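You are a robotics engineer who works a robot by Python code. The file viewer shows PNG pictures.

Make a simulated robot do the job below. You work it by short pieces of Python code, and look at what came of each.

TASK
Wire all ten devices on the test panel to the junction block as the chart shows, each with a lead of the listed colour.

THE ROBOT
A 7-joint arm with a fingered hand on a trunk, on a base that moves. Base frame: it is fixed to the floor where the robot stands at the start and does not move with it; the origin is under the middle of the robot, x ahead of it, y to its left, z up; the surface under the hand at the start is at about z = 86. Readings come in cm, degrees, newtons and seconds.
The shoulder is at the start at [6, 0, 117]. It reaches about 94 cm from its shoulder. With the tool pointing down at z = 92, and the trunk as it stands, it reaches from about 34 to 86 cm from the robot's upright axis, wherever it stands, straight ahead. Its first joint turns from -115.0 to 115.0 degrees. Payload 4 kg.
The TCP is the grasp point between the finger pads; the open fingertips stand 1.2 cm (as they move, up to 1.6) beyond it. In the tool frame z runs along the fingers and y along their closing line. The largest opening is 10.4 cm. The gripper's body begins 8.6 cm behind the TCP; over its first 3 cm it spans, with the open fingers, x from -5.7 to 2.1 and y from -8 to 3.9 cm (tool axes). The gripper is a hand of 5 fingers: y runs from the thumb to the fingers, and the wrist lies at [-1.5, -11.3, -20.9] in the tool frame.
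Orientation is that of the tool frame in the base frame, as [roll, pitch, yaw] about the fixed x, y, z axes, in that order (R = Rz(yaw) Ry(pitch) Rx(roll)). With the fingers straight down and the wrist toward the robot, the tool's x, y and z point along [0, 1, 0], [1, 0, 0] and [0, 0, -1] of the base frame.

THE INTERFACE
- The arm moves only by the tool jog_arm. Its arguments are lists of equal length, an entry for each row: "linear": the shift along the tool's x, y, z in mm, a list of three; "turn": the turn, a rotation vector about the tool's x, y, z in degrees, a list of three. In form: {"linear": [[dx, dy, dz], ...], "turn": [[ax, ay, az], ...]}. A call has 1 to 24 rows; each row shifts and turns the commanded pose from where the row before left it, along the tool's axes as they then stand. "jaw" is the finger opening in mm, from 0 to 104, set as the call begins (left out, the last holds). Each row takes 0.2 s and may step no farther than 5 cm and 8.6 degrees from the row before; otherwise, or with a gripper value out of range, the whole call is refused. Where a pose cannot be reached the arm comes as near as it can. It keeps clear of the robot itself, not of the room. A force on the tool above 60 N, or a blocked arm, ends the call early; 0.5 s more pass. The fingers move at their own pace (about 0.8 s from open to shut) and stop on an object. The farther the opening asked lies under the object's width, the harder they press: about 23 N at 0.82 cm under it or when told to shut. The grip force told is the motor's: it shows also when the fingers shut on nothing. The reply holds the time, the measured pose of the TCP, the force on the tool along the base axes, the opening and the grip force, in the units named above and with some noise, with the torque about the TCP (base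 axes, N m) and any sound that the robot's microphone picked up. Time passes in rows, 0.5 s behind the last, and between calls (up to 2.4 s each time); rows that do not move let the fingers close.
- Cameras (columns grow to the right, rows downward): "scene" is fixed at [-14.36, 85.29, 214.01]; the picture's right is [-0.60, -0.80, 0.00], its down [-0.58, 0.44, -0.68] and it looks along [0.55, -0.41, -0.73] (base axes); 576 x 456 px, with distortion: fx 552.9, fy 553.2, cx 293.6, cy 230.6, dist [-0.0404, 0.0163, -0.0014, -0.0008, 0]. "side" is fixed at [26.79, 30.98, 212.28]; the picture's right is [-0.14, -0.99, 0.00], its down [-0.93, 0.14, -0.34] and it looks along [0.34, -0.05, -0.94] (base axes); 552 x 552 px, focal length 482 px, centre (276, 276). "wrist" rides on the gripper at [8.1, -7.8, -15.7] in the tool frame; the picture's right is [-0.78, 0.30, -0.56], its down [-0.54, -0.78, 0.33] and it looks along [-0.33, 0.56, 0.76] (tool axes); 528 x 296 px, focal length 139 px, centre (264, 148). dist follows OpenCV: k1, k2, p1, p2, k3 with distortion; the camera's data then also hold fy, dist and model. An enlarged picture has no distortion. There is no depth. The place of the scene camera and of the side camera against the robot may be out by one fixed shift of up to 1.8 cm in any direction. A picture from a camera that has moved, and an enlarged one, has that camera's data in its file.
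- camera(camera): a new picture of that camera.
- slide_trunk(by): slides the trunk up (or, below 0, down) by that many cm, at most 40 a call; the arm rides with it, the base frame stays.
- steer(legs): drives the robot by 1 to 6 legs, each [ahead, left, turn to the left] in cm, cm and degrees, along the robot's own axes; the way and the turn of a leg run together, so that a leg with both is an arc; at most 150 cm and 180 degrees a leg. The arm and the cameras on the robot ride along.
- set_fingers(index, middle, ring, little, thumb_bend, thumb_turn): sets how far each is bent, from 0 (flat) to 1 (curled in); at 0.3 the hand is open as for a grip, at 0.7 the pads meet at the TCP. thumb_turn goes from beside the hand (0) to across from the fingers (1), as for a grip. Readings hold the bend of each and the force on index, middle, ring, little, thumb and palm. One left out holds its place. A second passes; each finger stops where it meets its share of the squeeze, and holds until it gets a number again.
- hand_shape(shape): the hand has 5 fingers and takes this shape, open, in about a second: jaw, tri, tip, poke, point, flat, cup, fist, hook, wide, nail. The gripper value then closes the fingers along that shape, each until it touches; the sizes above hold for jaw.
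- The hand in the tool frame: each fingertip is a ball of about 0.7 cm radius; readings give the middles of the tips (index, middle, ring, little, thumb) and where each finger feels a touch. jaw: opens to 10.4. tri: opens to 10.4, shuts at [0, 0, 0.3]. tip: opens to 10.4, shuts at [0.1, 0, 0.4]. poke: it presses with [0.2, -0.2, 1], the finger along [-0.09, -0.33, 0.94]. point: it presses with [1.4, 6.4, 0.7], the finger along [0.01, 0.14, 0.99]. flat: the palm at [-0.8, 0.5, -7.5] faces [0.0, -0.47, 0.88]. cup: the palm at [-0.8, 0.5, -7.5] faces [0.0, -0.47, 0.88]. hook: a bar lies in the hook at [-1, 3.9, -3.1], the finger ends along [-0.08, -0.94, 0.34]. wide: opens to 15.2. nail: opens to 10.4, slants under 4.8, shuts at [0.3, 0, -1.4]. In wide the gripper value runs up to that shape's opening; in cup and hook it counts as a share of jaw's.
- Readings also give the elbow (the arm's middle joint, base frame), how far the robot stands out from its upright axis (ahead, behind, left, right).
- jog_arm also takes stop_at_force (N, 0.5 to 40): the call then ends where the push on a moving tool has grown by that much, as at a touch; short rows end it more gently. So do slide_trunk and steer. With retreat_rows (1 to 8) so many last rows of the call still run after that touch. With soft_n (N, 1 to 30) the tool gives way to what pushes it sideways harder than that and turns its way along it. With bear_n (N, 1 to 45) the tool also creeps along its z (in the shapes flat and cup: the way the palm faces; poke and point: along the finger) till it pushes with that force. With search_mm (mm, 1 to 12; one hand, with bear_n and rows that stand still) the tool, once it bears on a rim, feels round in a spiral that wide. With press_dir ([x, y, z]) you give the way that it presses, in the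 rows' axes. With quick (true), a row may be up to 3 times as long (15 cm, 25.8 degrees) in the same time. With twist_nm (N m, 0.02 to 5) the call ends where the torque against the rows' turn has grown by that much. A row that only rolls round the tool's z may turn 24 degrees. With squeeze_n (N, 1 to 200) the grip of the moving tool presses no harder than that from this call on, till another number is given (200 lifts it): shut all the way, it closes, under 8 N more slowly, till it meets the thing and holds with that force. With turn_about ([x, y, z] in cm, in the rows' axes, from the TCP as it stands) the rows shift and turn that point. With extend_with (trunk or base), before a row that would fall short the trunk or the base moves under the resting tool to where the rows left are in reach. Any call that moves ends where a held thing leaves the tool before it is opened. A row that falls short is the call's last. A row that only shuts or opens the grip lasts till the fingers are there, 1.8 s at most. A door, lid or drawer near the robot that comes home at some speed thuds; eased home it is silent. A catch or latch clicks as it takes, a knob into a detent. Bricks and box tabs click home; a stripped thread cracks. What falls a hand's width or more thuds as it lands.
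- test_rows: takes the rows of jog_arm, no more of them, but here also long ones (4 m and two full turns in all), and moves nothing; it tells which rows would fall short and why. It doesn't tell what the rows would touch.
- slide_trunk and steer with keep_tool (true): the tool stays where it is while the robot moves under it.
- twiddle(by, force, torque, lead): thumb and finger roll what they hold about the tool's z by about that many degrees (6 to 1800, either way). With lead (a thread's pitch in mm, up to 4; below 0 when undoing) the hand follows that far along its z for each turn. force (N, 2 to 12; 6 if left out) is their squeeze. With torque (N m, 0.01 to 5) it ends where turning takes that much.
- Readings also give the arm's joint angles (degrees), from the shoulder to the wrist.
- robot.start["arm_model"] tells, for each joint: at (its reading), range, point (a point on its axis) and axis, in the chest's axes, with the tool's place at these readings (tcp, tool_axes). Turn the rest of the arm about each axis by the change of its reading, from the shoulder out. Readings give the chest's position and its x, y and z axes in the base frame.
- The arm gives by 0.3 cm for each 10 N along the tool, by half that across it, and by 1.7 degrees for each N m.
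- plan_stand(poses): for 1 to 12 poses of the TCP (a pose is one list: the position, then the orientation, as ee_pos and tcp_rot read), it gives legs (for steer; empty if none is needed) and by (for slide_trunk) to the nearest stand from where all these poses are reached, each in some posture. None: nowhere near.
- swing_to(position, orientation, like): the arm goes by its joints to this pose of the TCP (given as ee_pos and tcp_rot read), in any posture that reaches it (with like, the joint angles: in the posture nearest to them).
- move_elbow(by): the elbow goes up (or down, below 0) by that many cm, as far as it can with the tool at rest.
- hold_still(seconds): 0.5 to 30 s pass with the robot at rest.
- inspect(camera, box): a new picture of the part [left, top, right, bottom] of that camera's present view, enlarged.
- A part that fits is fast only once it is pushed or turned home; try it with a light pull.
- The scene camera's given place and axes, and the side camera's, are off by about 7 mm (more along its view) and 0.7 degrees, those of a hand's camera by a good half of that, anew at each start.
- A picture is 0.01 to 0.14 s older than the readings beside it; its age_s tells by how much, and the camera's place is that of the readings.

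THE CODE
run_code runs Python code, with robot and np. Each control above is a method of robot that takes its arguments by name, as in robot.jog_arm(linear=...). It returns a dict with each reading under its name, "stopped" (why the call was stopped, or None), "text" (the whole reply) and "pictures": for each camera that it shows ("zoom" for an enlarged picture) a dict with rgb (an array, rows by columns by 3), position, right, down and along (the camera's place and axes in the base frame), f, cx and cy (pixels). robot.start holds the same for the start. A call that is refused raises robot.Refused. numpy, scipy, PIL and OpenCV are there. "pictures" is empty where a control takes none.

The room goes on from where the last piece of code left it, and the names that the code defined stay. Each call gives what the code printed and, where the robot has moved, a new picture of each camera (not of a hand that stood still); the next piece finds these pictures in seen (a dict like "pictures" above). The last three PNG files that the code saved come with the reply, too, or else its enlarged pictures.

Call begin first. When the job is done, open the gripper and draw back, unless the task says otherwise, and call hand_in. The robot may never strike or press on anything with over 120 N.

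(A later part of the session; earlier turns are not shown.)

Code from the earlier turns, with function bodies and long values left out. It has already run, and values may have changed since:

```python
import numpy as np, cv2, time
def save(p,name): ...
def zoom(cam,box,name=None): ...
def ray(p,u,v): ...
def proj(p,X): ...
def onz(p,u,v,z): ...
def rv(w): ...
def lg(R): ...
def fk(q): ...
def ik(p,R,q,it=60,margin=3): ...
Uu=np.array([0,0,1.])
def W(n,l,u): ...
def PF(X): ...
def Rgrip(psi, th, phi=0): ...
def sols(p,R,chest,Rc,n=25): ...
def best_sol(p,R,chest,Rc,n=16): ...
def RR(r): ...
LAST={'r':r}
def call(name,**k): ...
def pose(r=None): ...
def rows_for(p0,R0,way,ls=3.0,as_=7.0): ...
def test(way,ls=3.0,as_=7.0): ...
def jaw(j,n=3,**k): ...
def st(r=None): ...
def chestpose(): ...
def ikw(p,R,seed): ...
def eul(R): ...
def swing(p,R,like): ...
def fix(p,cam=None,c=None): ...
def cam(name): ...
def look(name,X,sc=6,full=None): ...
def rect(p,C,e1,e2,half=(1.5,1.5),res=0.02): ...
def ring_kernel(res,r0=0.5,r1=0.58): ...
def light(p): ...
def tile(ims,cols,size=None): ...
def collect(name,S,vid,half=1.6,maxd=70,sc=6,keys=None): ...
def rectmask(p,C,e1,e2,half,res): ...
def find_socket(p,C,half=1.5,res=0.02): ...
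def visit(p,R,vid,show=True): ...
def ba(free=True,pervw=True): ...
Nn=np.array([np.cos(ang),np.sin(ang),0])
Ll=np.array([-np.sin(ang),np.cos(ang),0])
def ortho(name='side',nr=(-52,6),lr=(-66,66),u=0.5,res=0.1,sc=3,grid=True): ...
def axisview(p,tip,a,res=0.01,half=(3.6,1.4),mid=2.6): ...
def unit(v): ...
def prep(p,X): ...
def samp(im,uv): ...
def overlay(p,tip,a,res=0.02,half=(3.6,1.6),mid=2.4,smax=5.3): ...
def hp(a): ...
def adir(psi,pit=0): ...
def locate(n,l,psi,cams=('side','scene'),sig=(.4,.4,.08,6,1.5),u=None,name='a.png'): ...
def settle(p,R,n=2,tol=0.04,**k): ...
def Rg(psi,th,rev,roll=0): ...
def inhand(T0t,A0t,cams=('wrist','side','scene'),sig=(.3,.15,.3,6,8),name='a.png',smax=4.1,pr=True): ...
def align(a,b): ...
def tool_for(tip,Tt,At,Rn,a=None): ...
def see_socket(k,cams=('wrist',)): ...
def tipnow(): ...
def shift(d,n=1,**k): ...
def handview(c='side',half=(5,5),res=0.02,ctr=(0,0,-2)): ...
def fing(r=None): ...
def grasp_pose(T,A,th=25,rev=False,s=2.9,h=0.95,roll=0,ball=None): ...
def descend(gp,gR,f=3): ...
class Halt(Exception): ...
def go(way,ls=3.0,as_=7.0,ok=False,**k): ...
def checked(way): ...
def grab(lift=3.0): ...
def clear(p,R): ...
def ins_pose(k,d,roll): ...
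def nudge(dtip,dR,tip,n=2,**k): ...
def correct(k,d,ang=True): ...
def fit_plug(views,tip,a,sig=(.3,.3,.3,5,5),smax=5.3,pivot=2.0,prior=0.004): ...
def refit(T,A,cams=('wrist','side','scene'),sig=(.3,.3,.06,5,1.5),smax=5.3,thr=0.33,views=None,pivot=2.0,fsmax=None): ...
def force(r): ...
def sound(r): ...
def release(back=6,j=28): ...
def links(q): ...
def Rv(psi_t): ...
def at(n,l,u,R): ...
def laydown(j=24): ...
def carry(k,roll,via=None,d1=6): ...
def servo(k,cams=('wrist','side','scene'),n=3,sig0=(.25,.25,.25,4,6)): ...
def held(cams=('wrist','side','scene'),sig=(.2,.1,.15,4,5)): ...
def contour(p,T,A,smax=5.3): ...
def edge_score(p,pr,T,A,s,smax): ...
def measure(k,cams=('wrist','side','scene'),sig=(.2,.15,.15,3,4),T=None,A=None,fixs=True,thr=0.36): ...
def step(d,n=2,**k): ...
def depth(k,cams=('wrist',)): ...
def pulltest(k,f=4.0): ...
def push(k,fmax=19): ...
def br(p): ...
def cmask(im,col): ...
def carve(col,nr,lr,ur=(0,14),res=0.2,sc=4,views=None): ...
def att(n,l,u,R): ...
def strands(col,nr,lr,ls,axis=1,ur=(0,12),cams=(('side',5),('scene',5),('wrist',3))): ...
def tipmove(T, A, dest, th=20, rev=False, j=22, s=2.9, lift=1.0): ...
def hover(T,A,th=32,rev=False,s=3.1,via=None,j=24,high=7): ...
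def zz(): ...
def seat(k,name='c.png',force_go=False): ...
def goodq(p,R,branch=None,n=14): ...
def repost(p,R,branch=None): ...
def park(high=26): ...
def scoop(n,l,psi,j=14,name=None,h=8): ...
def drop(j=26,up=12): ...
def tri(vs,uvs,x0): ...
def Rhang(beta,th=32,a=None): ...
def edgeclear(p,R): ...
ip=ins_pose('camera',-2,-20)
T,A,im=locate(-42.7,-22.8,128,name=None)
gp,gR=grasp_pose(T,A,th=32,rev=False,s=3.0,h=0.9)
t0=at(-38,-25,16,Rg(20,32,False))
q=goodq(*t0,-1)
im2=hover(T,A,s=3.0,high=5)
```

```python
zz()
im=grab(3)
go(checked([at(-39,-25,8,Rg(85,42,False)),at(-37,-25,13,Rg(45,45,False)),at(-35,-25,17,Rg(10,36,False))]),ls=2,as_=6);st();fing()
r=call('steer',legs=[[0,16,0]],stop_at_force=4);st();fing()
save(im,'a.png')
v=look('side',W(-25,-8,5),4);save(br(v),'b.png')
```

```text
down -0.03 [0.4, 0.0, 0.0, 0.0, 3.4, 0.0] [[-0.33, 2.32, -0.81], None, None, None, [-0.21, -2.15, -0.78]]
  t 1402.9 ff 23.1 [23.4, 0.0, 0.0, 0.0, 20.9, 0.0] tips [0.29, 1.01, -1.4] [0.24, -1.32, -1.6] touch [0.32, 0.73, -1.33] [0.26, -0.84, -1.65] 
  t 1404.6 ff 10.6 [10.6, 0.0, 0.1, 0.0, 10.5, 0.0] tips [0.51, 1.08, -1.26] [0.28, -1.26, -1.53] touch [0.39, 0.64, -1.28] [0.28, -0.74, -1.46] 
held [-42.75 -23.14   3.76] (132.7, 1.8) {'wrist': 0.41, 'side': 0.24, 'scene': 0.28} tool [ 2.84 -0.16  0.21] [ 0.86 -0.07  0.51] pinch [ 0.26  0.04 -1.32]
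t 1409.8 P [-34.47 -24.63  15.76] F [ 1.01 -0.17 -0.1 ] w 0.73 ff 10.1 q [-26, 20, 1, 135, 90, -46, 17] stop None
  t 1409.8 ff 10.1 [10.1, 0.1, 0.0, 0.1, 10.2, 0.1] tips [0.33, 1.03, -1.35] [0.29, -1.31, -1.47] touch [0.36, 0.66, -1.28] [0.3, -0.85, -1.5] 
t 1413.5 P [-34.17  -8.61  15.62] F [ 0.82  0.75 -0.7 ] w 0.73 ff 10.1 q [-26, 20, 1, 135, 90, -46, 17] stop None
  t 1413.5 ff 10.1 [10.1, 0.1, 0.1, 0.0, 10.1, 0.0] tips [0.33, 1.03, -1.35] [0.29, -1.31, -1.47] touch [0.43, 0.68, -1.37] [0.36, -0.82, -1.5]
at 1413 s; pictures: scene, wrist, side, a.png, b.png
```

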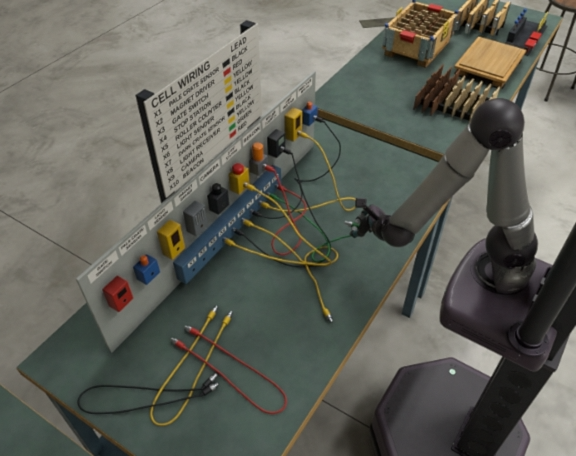

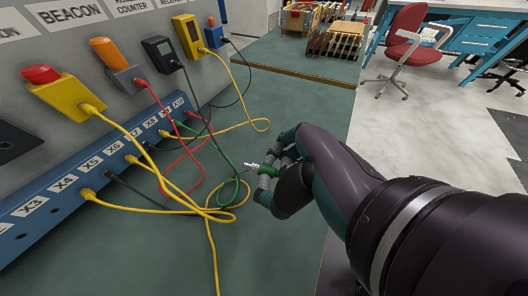

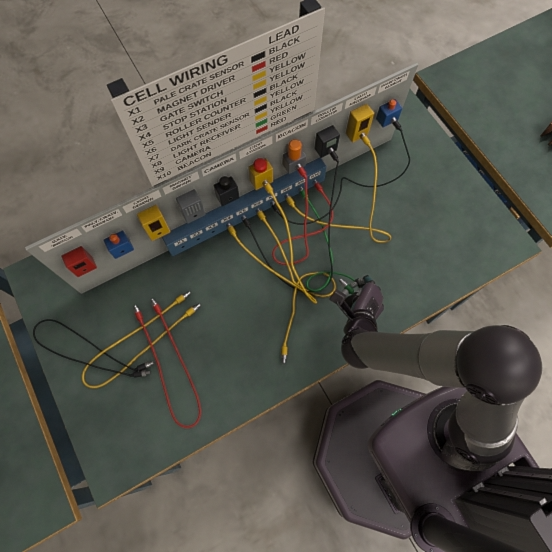

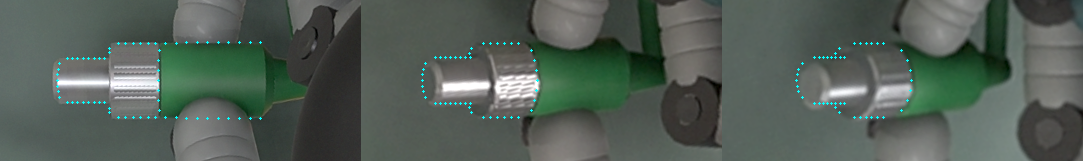

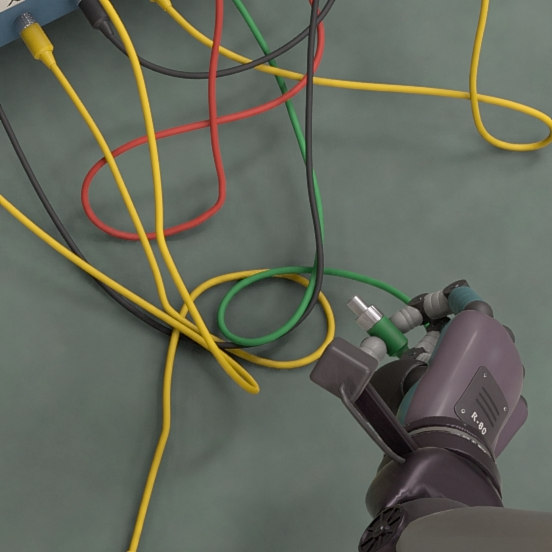

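```python
zz()
go(checked([at(-28,-10,22,Rg(5,34,False))]),ls=2,stop_at_force=4);st()
r=call('steer',legs=[[1.0,20,0]],stop_at_force=4);st();fing();print(PF(chestpose()[0]))
go(checked([at(-17,7,20,Rg(0,32,False,-5))]),ls=2,stop_at_force=4);call('hold_still',seconds=0.6);st();fing()
im=held()
v=look('side',W(-22,-8,5),4);save(br(v),'b.png')
```

```text
t 1418.2 P [-27.44 -10.02  20.76] F [ 0.72  0.47 -0.5 ] w 0.73 ff 10.3 q [-20, 19, 0, 120, 107, -47, -8] stop None
t 1422.7 P [-26.16   9.6   20.67] F [ 0.12 -0.8  -0.7 ] w 0.75 ff 10.2 q [-20, 19, 0, 121, 107, -47, -8] stop None
  t 1422.7 ff 10.2 [10.0, 0.1, 0.0, 0.1, 9.7, 0.0] tips [0.33, 1.03, -1.35] [0.23, -1.38, -1.55] touch [0.49, 0.67, -1.36] [0.26, -0.78, -1.36] 
[-78.11   8.54  30.56]
t 1428.0 P [-16.39   6.85  18.79] F [ 0.    0.23 -0.02] w 0.75 ff 10.1 q [-16, 34, -1, 100, 110, -51, -16] stop None
  t 1428.0 ff 10.1 [9.9, 0.0, 0.1, 0.0, 9.9, 0.1] tips [0.33, 1.03, -1.35] [0.23, -1.38, -1.55] touch [0.44, 0.73, -1.31] [0.37, -0.8, -1.54] 
held [-13.86   7.44  20.21] (7.9, 3.1) {'wrist': 0.37, 'side': 0.42, 'scene': 0.47} tool [ 2.92 -0.46  0.1 ] [ 0.87 -0.13  0.47] pinch [ 0.3  -0.08 -1.31]
at 1428 s; pictures: scene, wrist, side, b.png
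```

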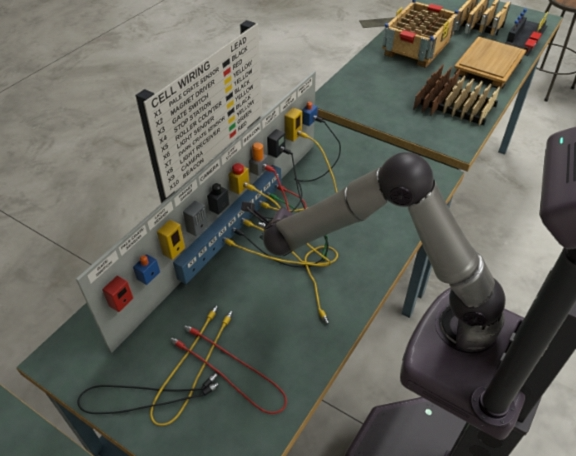

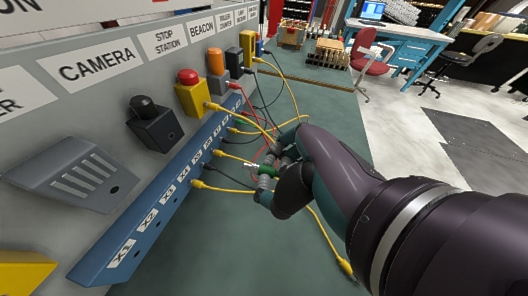

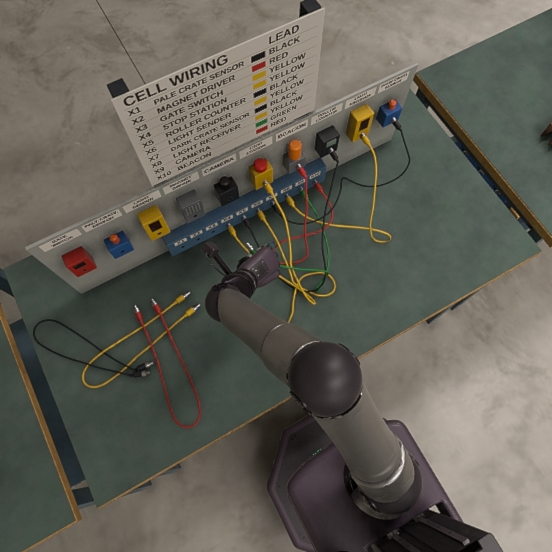

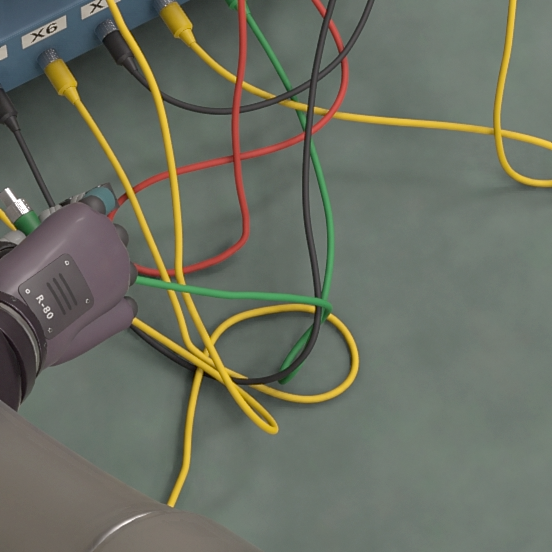

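```python
zz()
carry('camera',-20,d1=6)
im=servo('camera',n=2,sig0=(.2,.2,.3,4,7))
save(im,'b.png')
```

```text
clear at seat (16.1, 0.5)
t 1431.0 P [-3.99  4.2  16.93] F [-0.21 -0.35  0.09] w 0.75 ff 10.0 q [-17, 60, -4, 62, 113, -70, -30] stop None
  t 1431.0 ff 10.0 [9.9, 0.0, 0.0, 0.1, 9.8, 0.0] tips [0.33, 1.03, -1.35] [0.23, -1.38, -1.55] touch [0.44, 0.78, -1.36] [0.4, -0.81, -1.56] 
elbow [-43.35  16.43  47.83]
meas camera [-1.36 -0.19  0.1 ] (-0.7, 3.2) {'wrist': 0.53, 'side': 0.59, 'scene': 0.55} {'wrist': 0.05, 'side': 0.0, 'scene': 0.0} tool [ 2.97 -0.37 -0.03] [ 0.9  -0.1   0.43]
meas camera [-0.72  0.01 -0.06] (0.2, 0.1) {'wrist': 0.52, 'side': 0.48, 'scene': 0.3} {'side': 0.0, 'scene': 0.0} tool [ 3.18 -0.33 -0.01] [ 0.9  -0.1   0.43]
at 1432 s; pictures: scene, wrist, side, b.png
```

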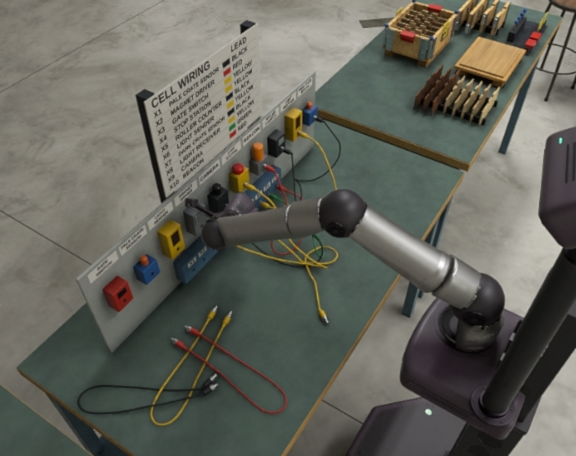

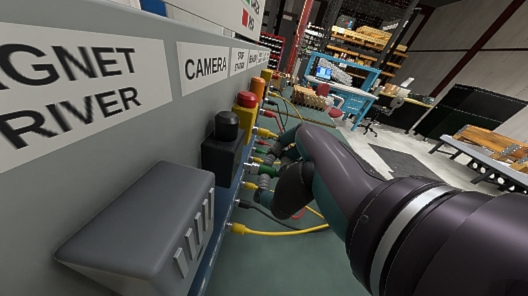

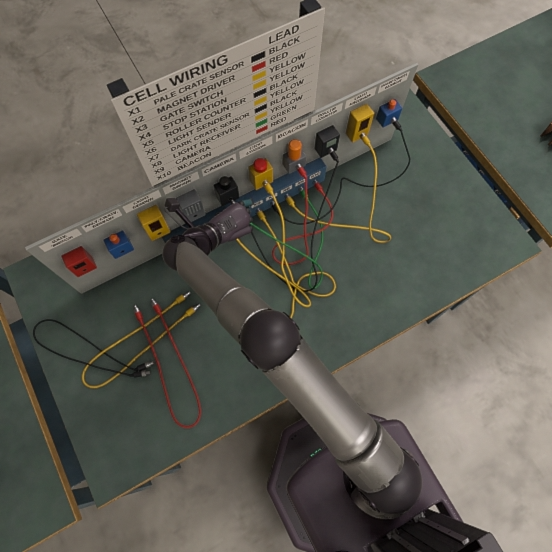

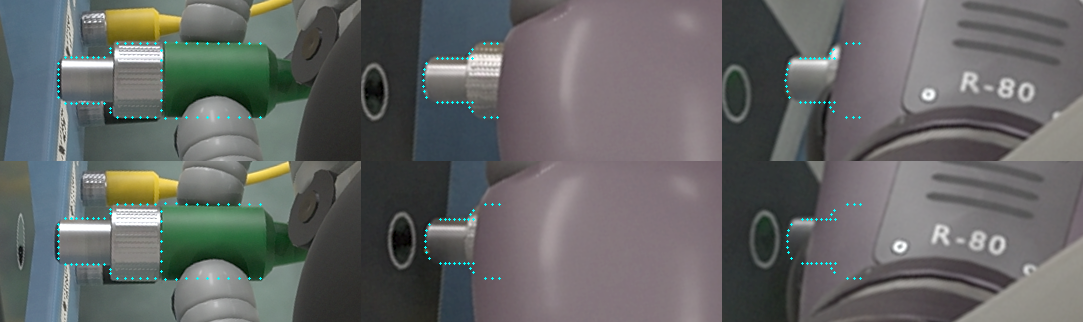

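```python
zz()
ok=seat('camera')
if ok:
    go(checked([(W(-20,10,31),Rg(0,32,False))]))
    park()
    save(ortho(nr=(-52,6),lr=(-50,72),res=0.09),'z.png')
```

```text
clear (15.9, 0.8) cam [-0.05 18.91 31.21]
push -0.15:-0.0 0.10:0.8 0.35:2.3 0.60:3.2 0.85:4.2 1.10:9.0 1.35:12.4 1.53:12.3 1.71:11.4 1.89:15.0 2.07:17.0 2.25:17.8 lat [-1.73 -0.3 ]
  t 1442.4 ff 23.0 [23.2, 0.0, 0.0, 0.0, 21.8, 0.0] tips [0.2, 1.12, -1.36] [-0.21, -1.2, -1.8] touch [0.27, 0.72, -1.36] [-0.11, -0.7, -1.68] 
pull -0.50:-10.6 -0.50:-0.3 -0.22:5.5
t 1451.2 P [-7.42  5.74 22.6 ] F [0.37 0.4  0.5 ] w 2.91 ff 0.1 q [-18, 51, -3, 69, 115, -74, -36] stop None
SEATED camera
t 1457.8 P [-52.05 -37.59  26.  ] F [0.04 0.09 0.3 ] w 2.91 ff 0.0 q [75, 15, 1, 107, 37, 25, -30] stop None
at 1458 s; pictures: scene, wrist, side, c.png, z.png
```

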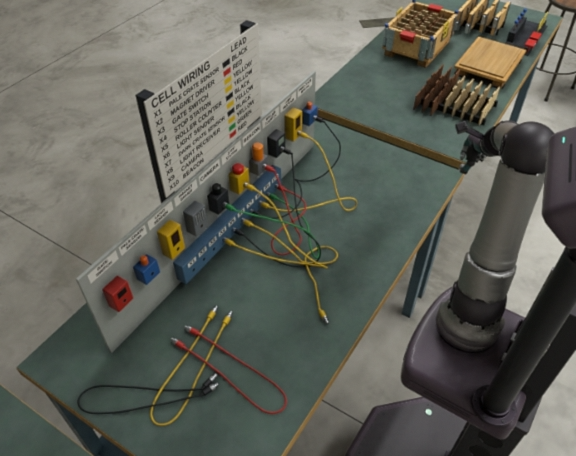

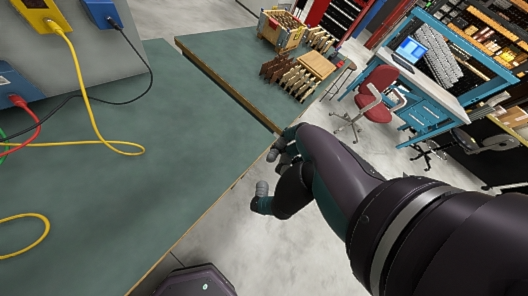

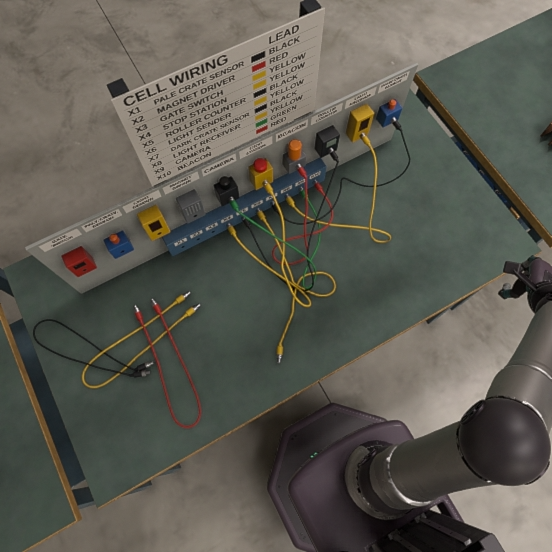

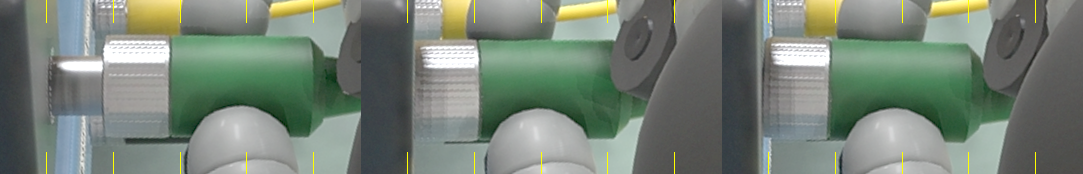

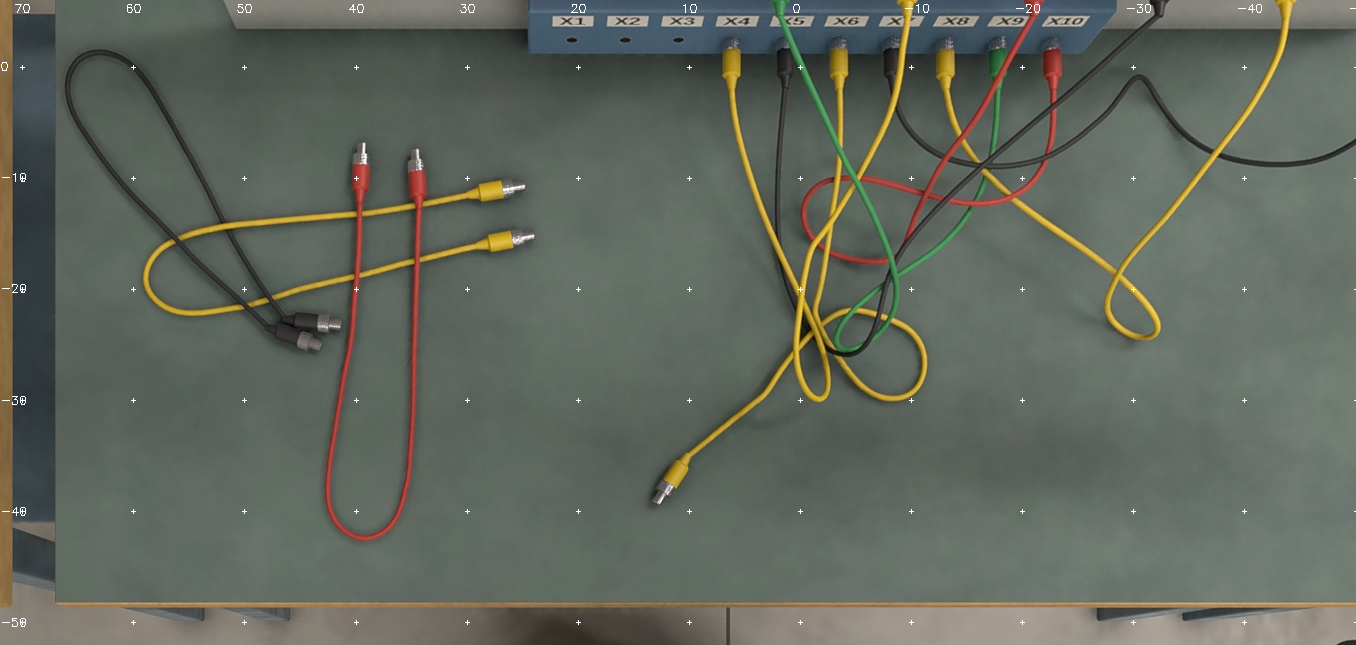

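```python
zz()
call('steer',legs=[[0,20,0]]);st();print(PF(chestpose()[0]))
Tb,Ab,imb=locate(-10.8,24.8,-82,name=None)
T,A,im=locate(-15.2,23.9,-82,name=None)
gp,gR=grasp_pose(T,A,th=0,rev=True,s=3.0,h=0.9)
for br_ in (-1,1): print(br_,np.round(goodq(gp+16*Uu,gR,br_)),np.round(goodq(gp,gR,br_)),np.round(goodq(*at(-23,19,2,Rg(-25,0,True)),br_)))
print(clear(gp,gR),clear(gp+7*Uu,gR),clear(gp+16*Uu,gR))
```

```text
t 1459.8 P [-51.68 -17.74  26.06] F [1.11 0.65 0.4 ] w 2.91 ff 0.1 q [75, 15, 1, 107, 37, 25, -30] stop None
[-77.8   28.02  30.47]
plug [-10.69  24.83   0.68] (-80.0, 0.0) [0.51, 0.45]
plug [-15.16  23.99   0.67] (-79.1, 0.1) [0.5, 0.44]
-1 [ 23.  36.  24.  98. -11.  13. -10.] [ 16.  55.  14.  96. -21.  -6.  -2.] [  18.   57.   -7.   87. -121.  -52.   48.]
1 [ 23.  36.  23.  98.  -8.  13. -12.] [ 16.  55.  14.  96. -19.  -6.  -4.] [ 50.  66.  42.  87.  -1.  37. -94.]
(0.1, 10.9) (7.1, 13.8) (16.1, 10.9)
at 1460 s; pictures: scene, wrist, side
```

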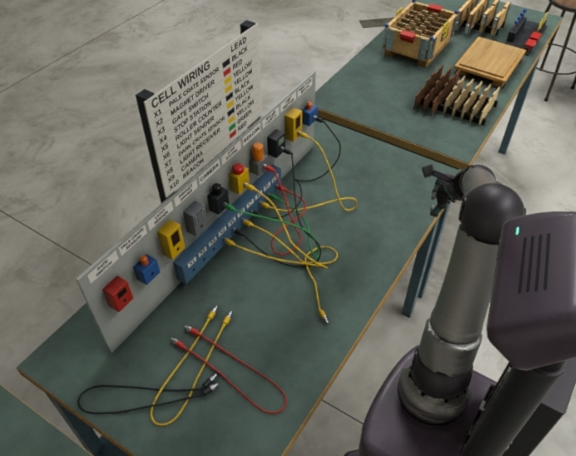

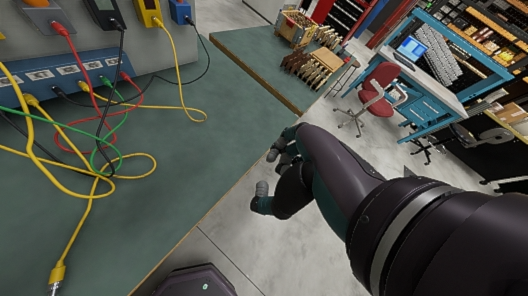

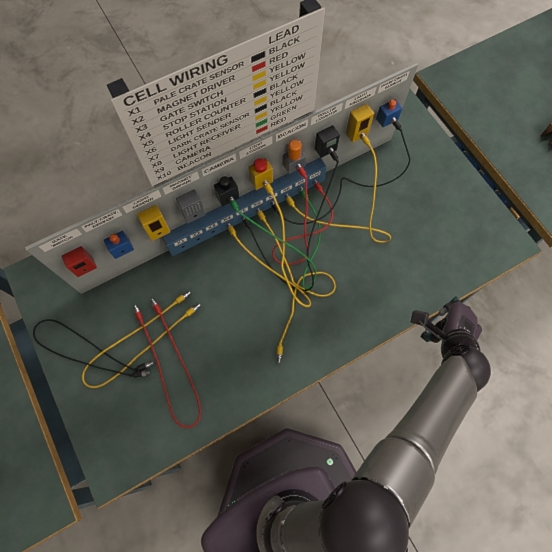

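```python
zz()
gp,gR=grasp_pose(T,A,th=-18,rev=True,s=2.9,h=0.9)
print(np.round(goodq(gp+14*Uu,gR,-1)),np.round(goodq(gp,gR,-1)),np.round(goodq(*at(-23,19,2,Rg(-35,-18,True)),-1)))
t0=at(-22,27,14,Rg(20,32,False));repost(t0[0],t0[1],-1)
im2=hover(T,A,th=-18,rev=True,s=2.9,j=21,high=6,via=[at(-19,27,10,Rg(60,35,False))])
save(im2,'a.png');save(br(look('wrist',T-3*A,4)),'b.png')
```

```text
[ 41.  48.  42.  94.   3.  19. -26.] [ 40.  67.  39.  91.  -1.   6. -33.] [ 40.  66.  26.  77.  20.  52. -90.]
t 1464.0 P [-21.42  27.22  12.79] F [-0.06  0.13  0.2 ] w 2.91 ff 0.1 q [-5, 32, 6, 120, 74, -35, 6] stop None
t 1468.7 P [-15.88  26.96   1.78] F [ 0.1  -0.28  0.17] w 2.05 ff 0.1 q [45, 68, 47, 92, -41, 10, 2] stop None
plug [-15.15  24.08   0.63] (-78.6, -0.3) {'wrist': 0.4, 'side': 0.22, 'scene': 0.36} moved [ 0.    0.09 -0.03]
at 1469 s; pictures: scene, wrist, side, a.png, b.png
```

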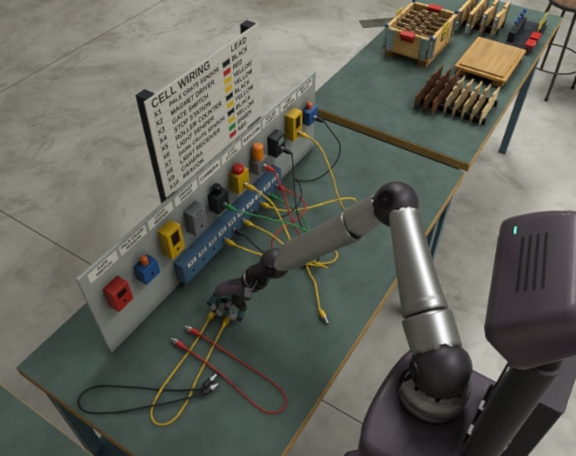

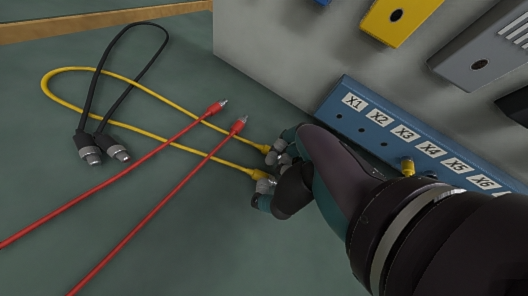

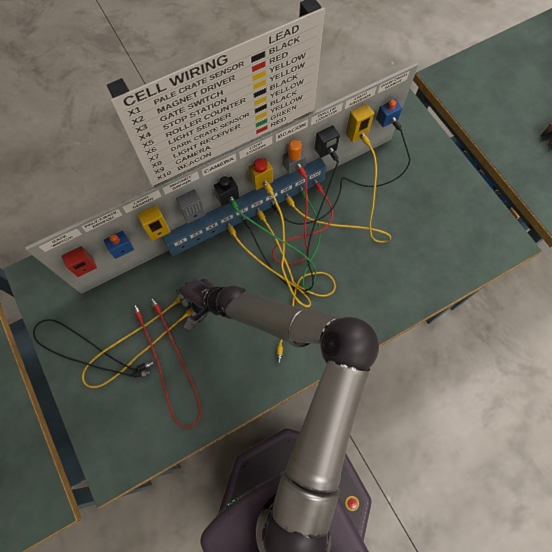

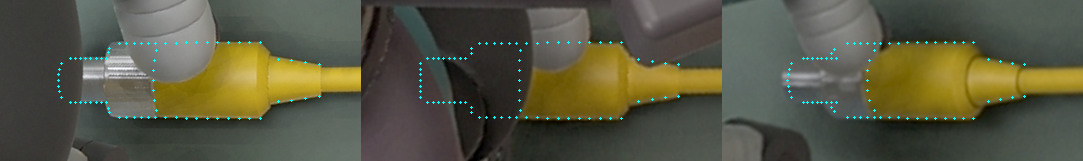

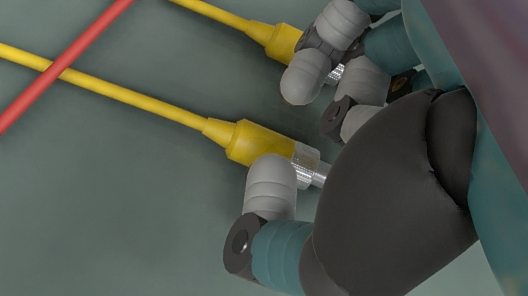

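```python
zz()
im=grab(1.5)
way=[at(-19,23,2.5,Rg(-65,-18,True)),at(-21,20,2.0,Rg(-42,-18,True))]
go(checked(way),ls=1.2,as_=5);st();fing();print('elbow',PF(LAST['r']['elbow']))
laydown(24)
go(checked([(pose()[0]+14*Uu-4*Nn,pose()[1])]))
park()
save(ortho(nr=(-52,6),lr=(-10,72),res=0.07),'z.png')
```

```text
down 0.02 [0.0, 3.0, 0.0, 0.1, 0.1, 0.0] [None, [-1.2, 0.09, -2.45], None, None, None]
  t 1474.6 ff 18.2 [14.5, 0.0, 0.0, 0.0, 14.5, 0.0] tips [0.2, 0.94, -1.2] [0.2, -1.3, -1.54] touch [0.29, 0.59, -1.28] [0.18, -0.85, -1.42] 
  t 1475.7 ff 10.2 [11.6, 0.0, 0.0, 0.0, 11.5, 0.0] tips [0.41, 1.07, -1.32] [0.23, -1.33, -1.45] touch [0.39, 0.64, -1.29] [0.25, -0.84, -1.36] 
held [-15.13  23.96   2.1 ] (-76.5, 1.5) {'wrist': 0.27, 'side': 0.1, 'scene': 0.2} tool [-2.72 -0.15 -2.1 ] [-0.95 -0.01 -0.31] pinch [ 0.04 -0.13 -1.21]
t 1478.5 P [-21.02  20.27   0.71] F [ 0.37 -0.14 -0.1 ] w 0.8 ff 10.2 q [60, 90, 70, 77, -43, 53, -47] stop None
  t 1478.5 ff 10.2 [10.7, 0.0, 0.0, 0.0, 10.3, 0.0] tips [0.41, 1.07, -1.32] [0.37, -1.5, -1.44] touch [0.44, 0.63, -1.36] [0.26, -0.99, -1.4] 
elbow [-54.38  -2.72  31.88]
t 1481.0 P [-21.11  20.16  -0.53] F [ 0.69 -0.16  0.7 ] w 0.82 ff 13.4 q [59, 91, 69, 77, -43, 52, -48] stop stopped in row 6: the force on the tool changed by as much as was asked; the commanded pose now lies on the row's line, as far along as the tool got
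t 1490.0 P [-51.83 -18.1   25.92] F [ 0.47 -0.18  0.3 ] w 2.48 ff 0.1 q [79, 16, 5, 107, 34, 25, -28] stop None
at 1490 s; pictures: scene, wrist, side, z.png
```

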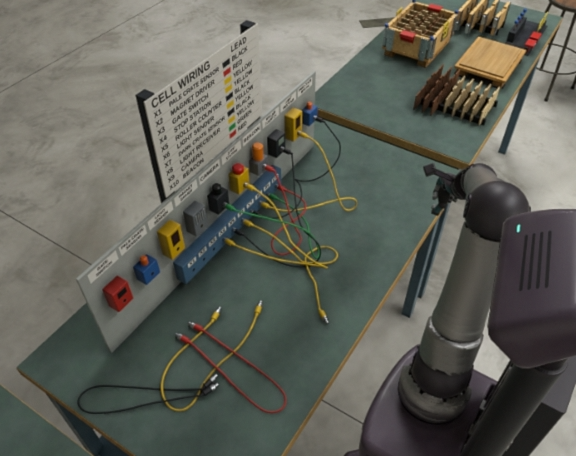

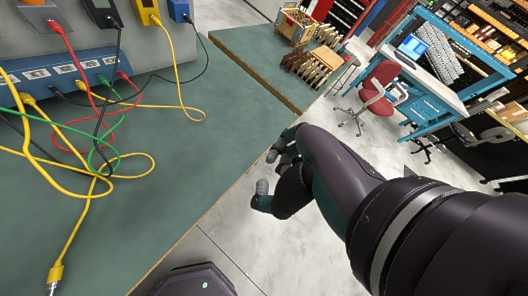

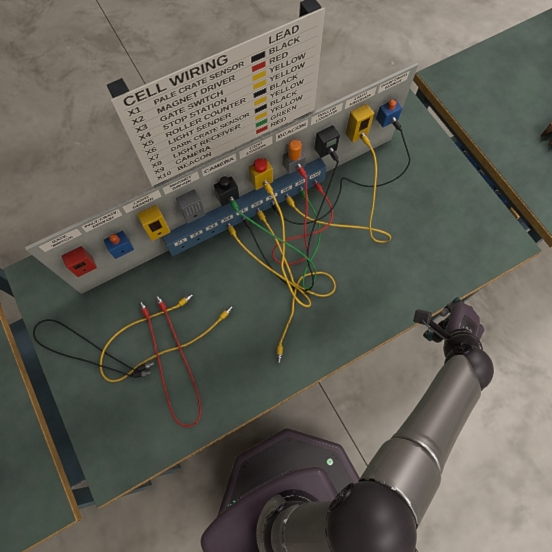

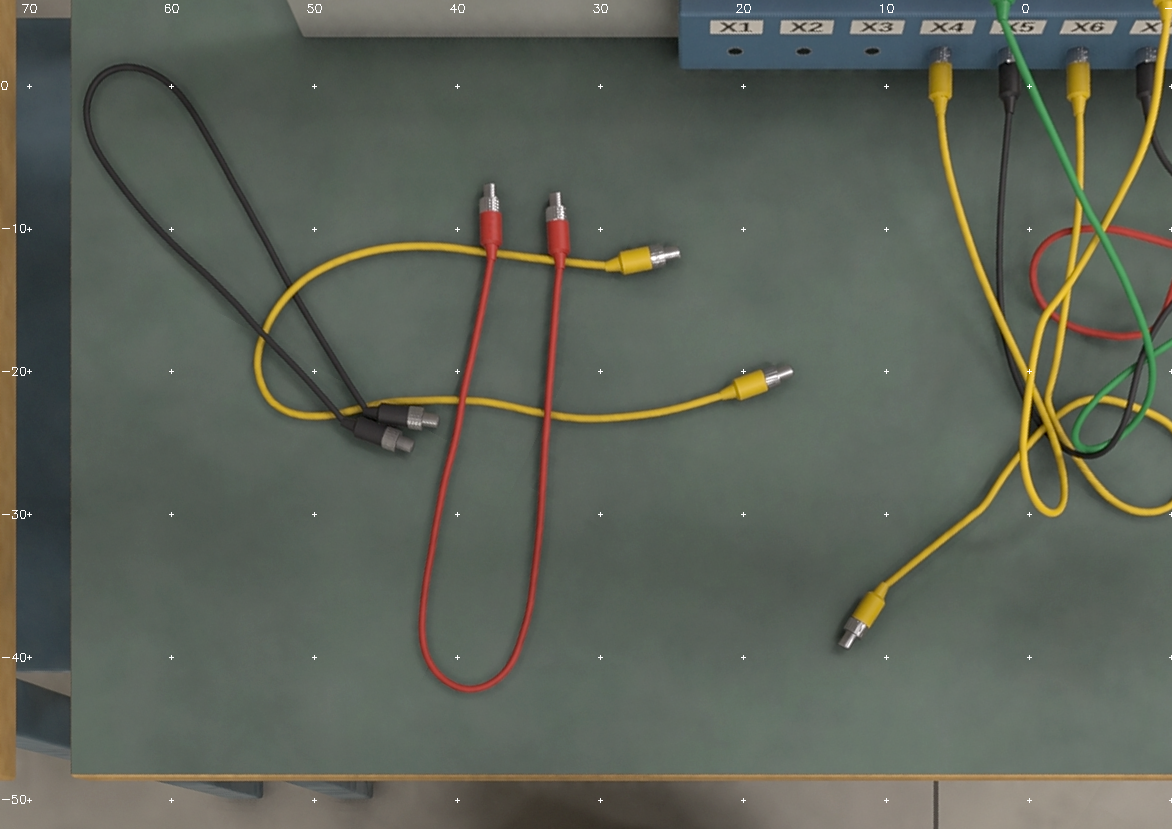

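```python
zz()
call('steer',legs=[[0,6,0]]);st();print(PF(chestpose()[0]))
T,A,im=locate(-20.0,16.6,-73,name=None)
gp,gR=grasp_pose(T,A,th=32,rev=False,s=3.1,h=0.9)
print(np.round(goodq(gp,gR,-1)),clear(gp,gR),clear(gp+14*Uu,gR))
repost(gp+16*Uu-3*Nn,gR,-1)
im2=hover(T,A,s=3.1)
save(im2,'a.png')
```

```text
t 1491.3 P [-51.46 -11.89  25.94] F [-0.61 -0.19  0.5 ] w 2.48 ff 0.0 q [79, 16, 6, 107, 34, 25, -28] stop None
[-77.91  34.15  30.93]
plug [-19.92  16.67   0.67] (-69.9, 0.1) [0.47, 0.43]
[  2.  72.   6.  64. 137. -81.  13.] (-0.1, 8.4) (13.9, 8.4)
t 1495.7 P [-23.71  19.09  15.6 ] F [ 0.62 -0.34  0.8 ] w 2.48 ff 0.1 q [4, 49, 8, 78, 138, -88, 8] stop None
t 1498.0 P [-20.69  18.96   1.69] F [ 0.19 -0.49  0.28] w 2.48 ff 0.0 q [2, 69, 6, 66, 137, -82, 13] stop None
plug [-19.97  16.69   0.64] (-69.7, -0.1) {'wrist': 0.46, 'side': 0.35, 'scene': 0.03} moved [-0.04  0.03 -0.03]
at 1498 s; pictures: scene, wrist, side, a.png
```

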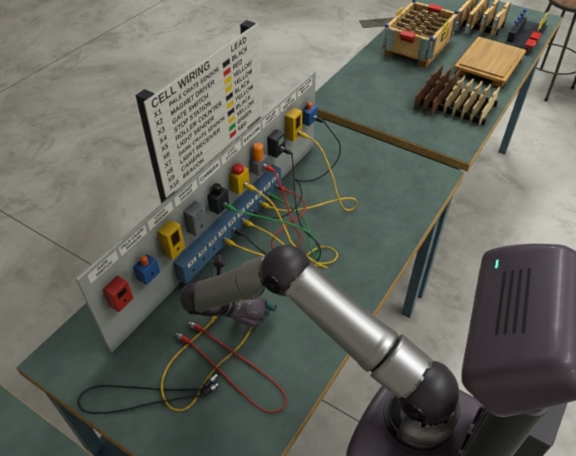

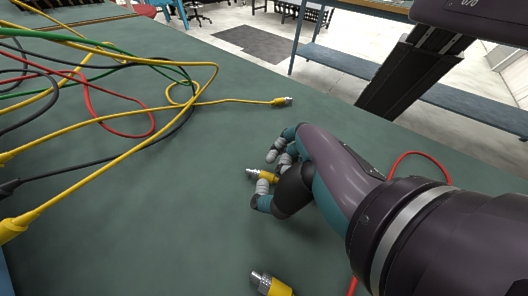

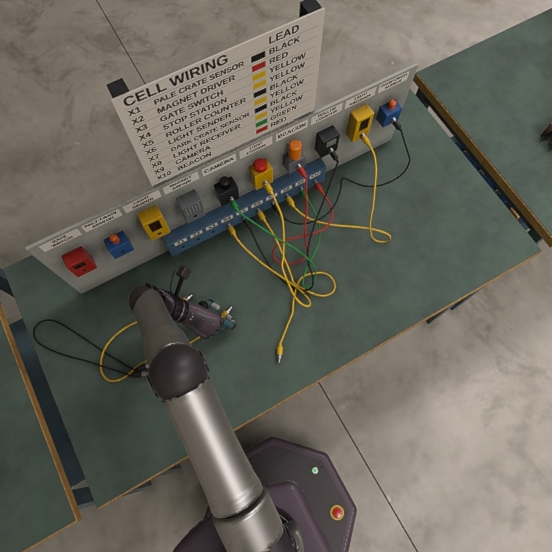

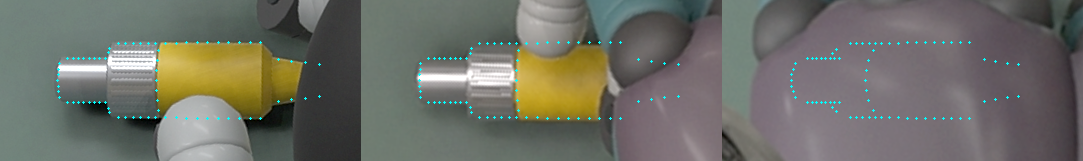

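```python
zz()
im=grab(2.4)
carry('X3',-40,via=[at(-20,14,4,Rg(-35,32,False)),at(-16,12,5,Rg(-5,32,False,-10))],d1=5)
im=servo('X3',n=2,sig0=(.3,.25,.4,4,9))
save(im,'b.png')
```

```text
down -0.01 [2.2, 0.0, 0.0, 0.0, 0.4, 0.1] [[-0.25, 2.12, -0.83], None, None, None, [-0.2, -2.16, -0.69]]
  t 1503.6 ff 16.8 [15.6, 0.1, 0.0, 0.1, 12.3, 0.0] tips [0.3, 1.02, -1.35] [0.16, -1.24, -1.54] touch [0.21, 0.77, -1.24] [0.24, -0.78, -1.58] 
  t 1505.1 ff 9.6 [11.2, 0.1, 0.0, 0.0, 11.2, 0.0] tips [0.3, 1.02, -1.35] [0.07, -1.36, -1.47] touch [0.35, 0.67, -1.31] [0.21, -0.84, -1.44] 
held [-19.93  16.81   3.12] (-65.0, 2.4) {'wrist': 0.42, 'side': 0.32, 'scene': 0.19} tool [ 2.82 -0.34  0.14] [ 0.87 -0.09  0.49] pinch [ 0.13 -0.07 -1.38]
clear at seat (2.5, 0.6)
t 1510.3 P [-4.   10.66  4.9 ] F [-0.24  0.5  -0.19] w 0.79 ff 10.5 q [-4, 81, -12, 59, 88, -64, -13] stop None
  t 1510.3 ff 10.5 [11.1, 0.0, 0.0, 0.0, 11.6, 0.0] tips [0.3, 1.02, -1.35] [0.05, -1.35, -1.6] touch [0.37, 0.55, -1.34] [0.04, -0.84, -1.4] 
elbow [-37.26  36.37  36.24]
meas X3 [-1.24  0.14  0.05] (1.9, -1.7) {'wrist': 0.5, 'side': 0.62, 'scene': 0.48} {'wrist': 0.11, 'side': 0.0, 'scene': 0.01} tool [ 2.95 -0.52  0.29] [ 0.86 -0.14  0.49]
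meas X3 [-0.68  0.14 -0.1 ] (0.7, -0.4) {'wrist': 0.47, 'side': 0.56, 'scene': 0.41} {'wrist': 0.07, 'side': 0.0, 'scene': 0.01} tool [ 3.06 -0.52  0.12] [ 0.87 -0.15  0.48]
meas X3 [-0.7  -0.    0.01] (0.4, -0.7) {'wrist': 0.46, 'side': 0.55, 'scene': 0.4} {'wrist': 0.02, 'side': 0.0, 'scene': 0.01} tool [ 2.88 -0.52  0.14] [ 0.86 -0.15  0.49]
at 1513 s; pictures: scene, wrist, side, b.png
```

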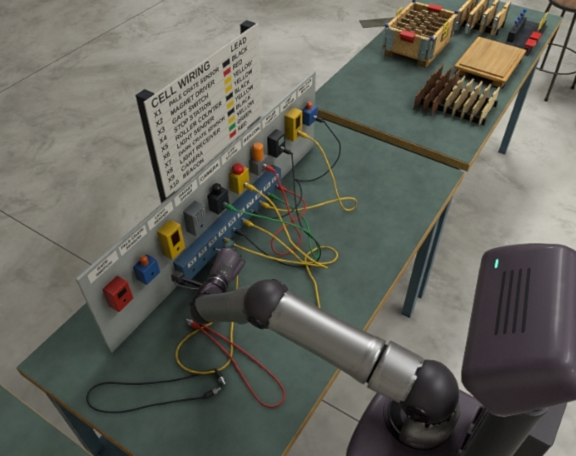

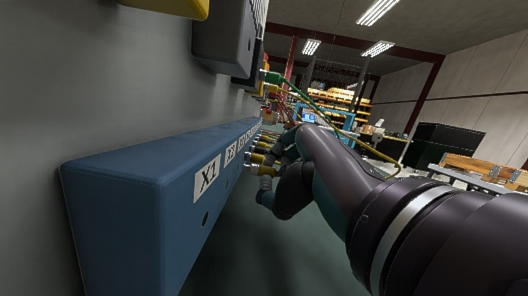

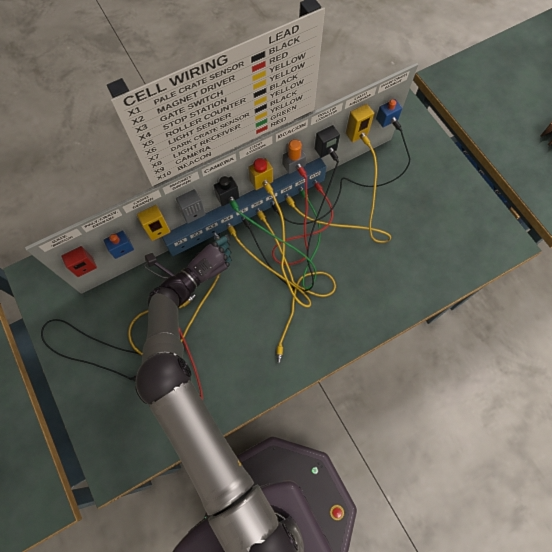

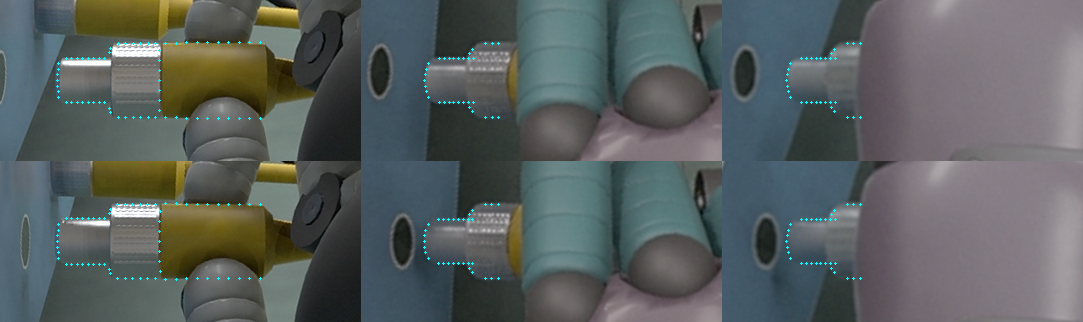

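```python
zz()
ok=seat('X3')
if ok:
    go(checked([(W(-18,18,24),Rg(0,32,False))]))
    park()
    save(ortho(nr=(-52,6),lr=(-10,72),res=0.07),'z.png')
```

```text
clear (2.5, 0.5) cam [-0.68 29.1  13.36]
push -0.15:-0.0 0.10:0.3 0.35:2.9 0.60:5.0 0.85:6.6 1.10:9.6 1.35:12.5 1.53:12.3 1.71:12.7 1.89:16.6 2.07:18.0 2.25:20.3 lat [ 1.86 -0.36]
  t 1522.0 ff 22.9 [24.2, 0.0, 0.1, 0.0, 26.8, 0.0] tips [0.23, 0.98, -1.37] [-0.32, -1.15, -1.71] touch [0.25, 0.73, -1.4] [-0.17, -0.73, -1.66] 
pull -0.50:-12.9 -0.50:-3.8 -0.37:3.8 -0.08:6.1
t 1531.4 P [-7.39 12.94  9.86] F [ 0.45 -0.49 -0.2 ] w 2.81 ff 0.0 q [-8, 71, -13, 72, 89, -67, -9] stop None
SEATED X3
t 1537.3 P [-51.72 -11.87  26.09] F [ 0.14 -0.48 -0.3 ] w 2.81 ff 0.0 q [74, 16, 0, 107, 39, 25, -31] stop None
at 1537 s; pictures: scene, wrist, side, c.png, z.png
```

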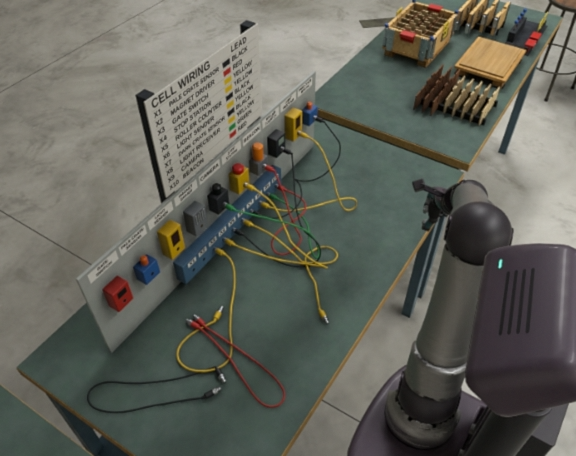

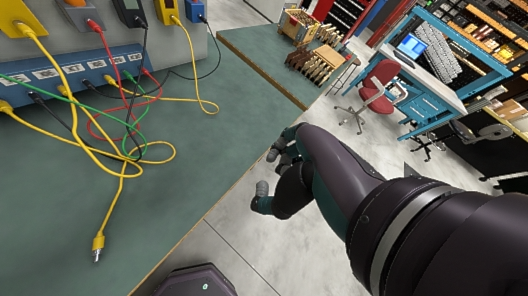

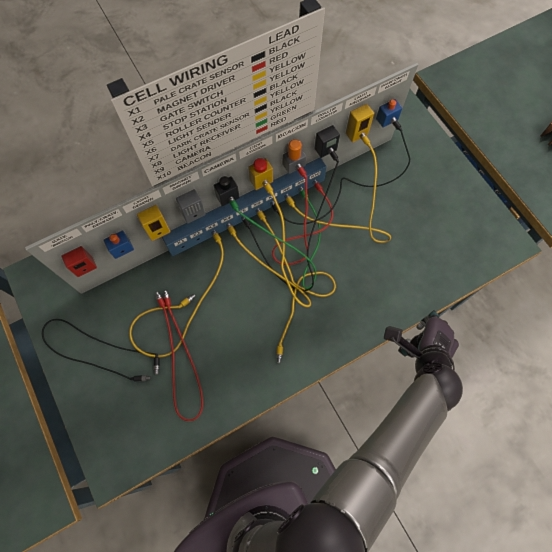

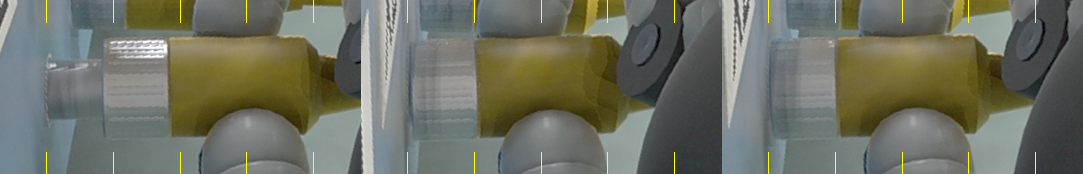

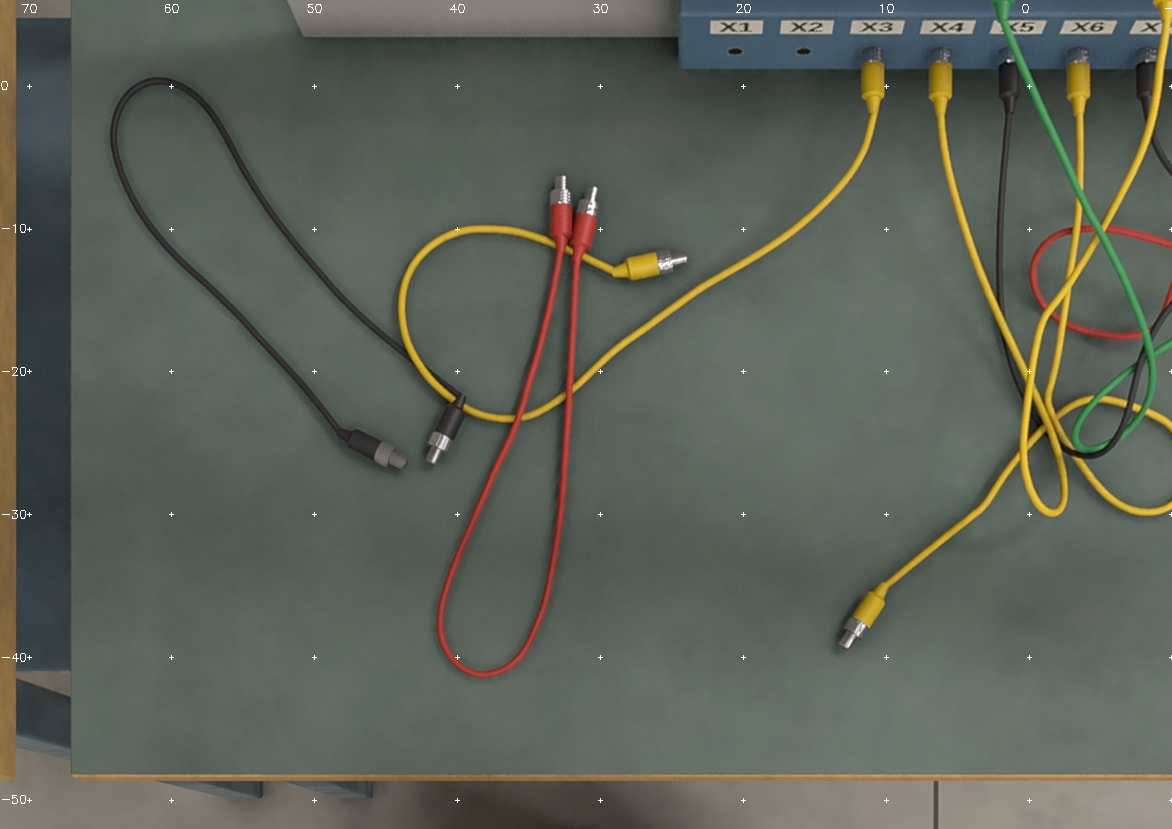

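```python
zz()
vs=strands('red',(-36,-24),(28,44),[-27,-29,-31,-33],axis=0,ur=(0,3),cams=(('side',5),('scene',5)))
for w in [at(-30,32.7,1,Rgrip(0,0)),at(-28,32,18,Rgrip(0,0)),at(-28,23,18,Rgrip(-52,0)),at(-34,31,1,Rgrip(-52,0))]:
    print(np.round(goodq(*w,-1)),clear(*w))
```

```text
red -27 [([-27.0, 32.6, 0.5], 52), ([-27.0, 37.4, 0.7], 72)]
red -29 [([-29.0, 32.7, 0.5], 29), ([-29.0, 38.3, 0.5], 47)]
red -31 [([-31.0, 32.9, 0.4], 33), ([-31.0, 39.2, 0.5], 35)]
red -33 [([-33.0, 33.3, 0.3], 38), ([-33.0, 40.0, 0.4], 56)]
[-11.  52.   5. 105. 123. -50. -29.] (0.2, 19.6)
[-25.  31. -15. 103. -34.  60. 121.] (17.2, 20.9)
[ 21.  45.  29.  83. 142. -92. -21.] (17.2, 17.4)
[ 12.  59.  26.  95. 138. -73.  -1.] (0.2, 20.1)
at 1537 s; pictures: none, as the robot has not moved
```

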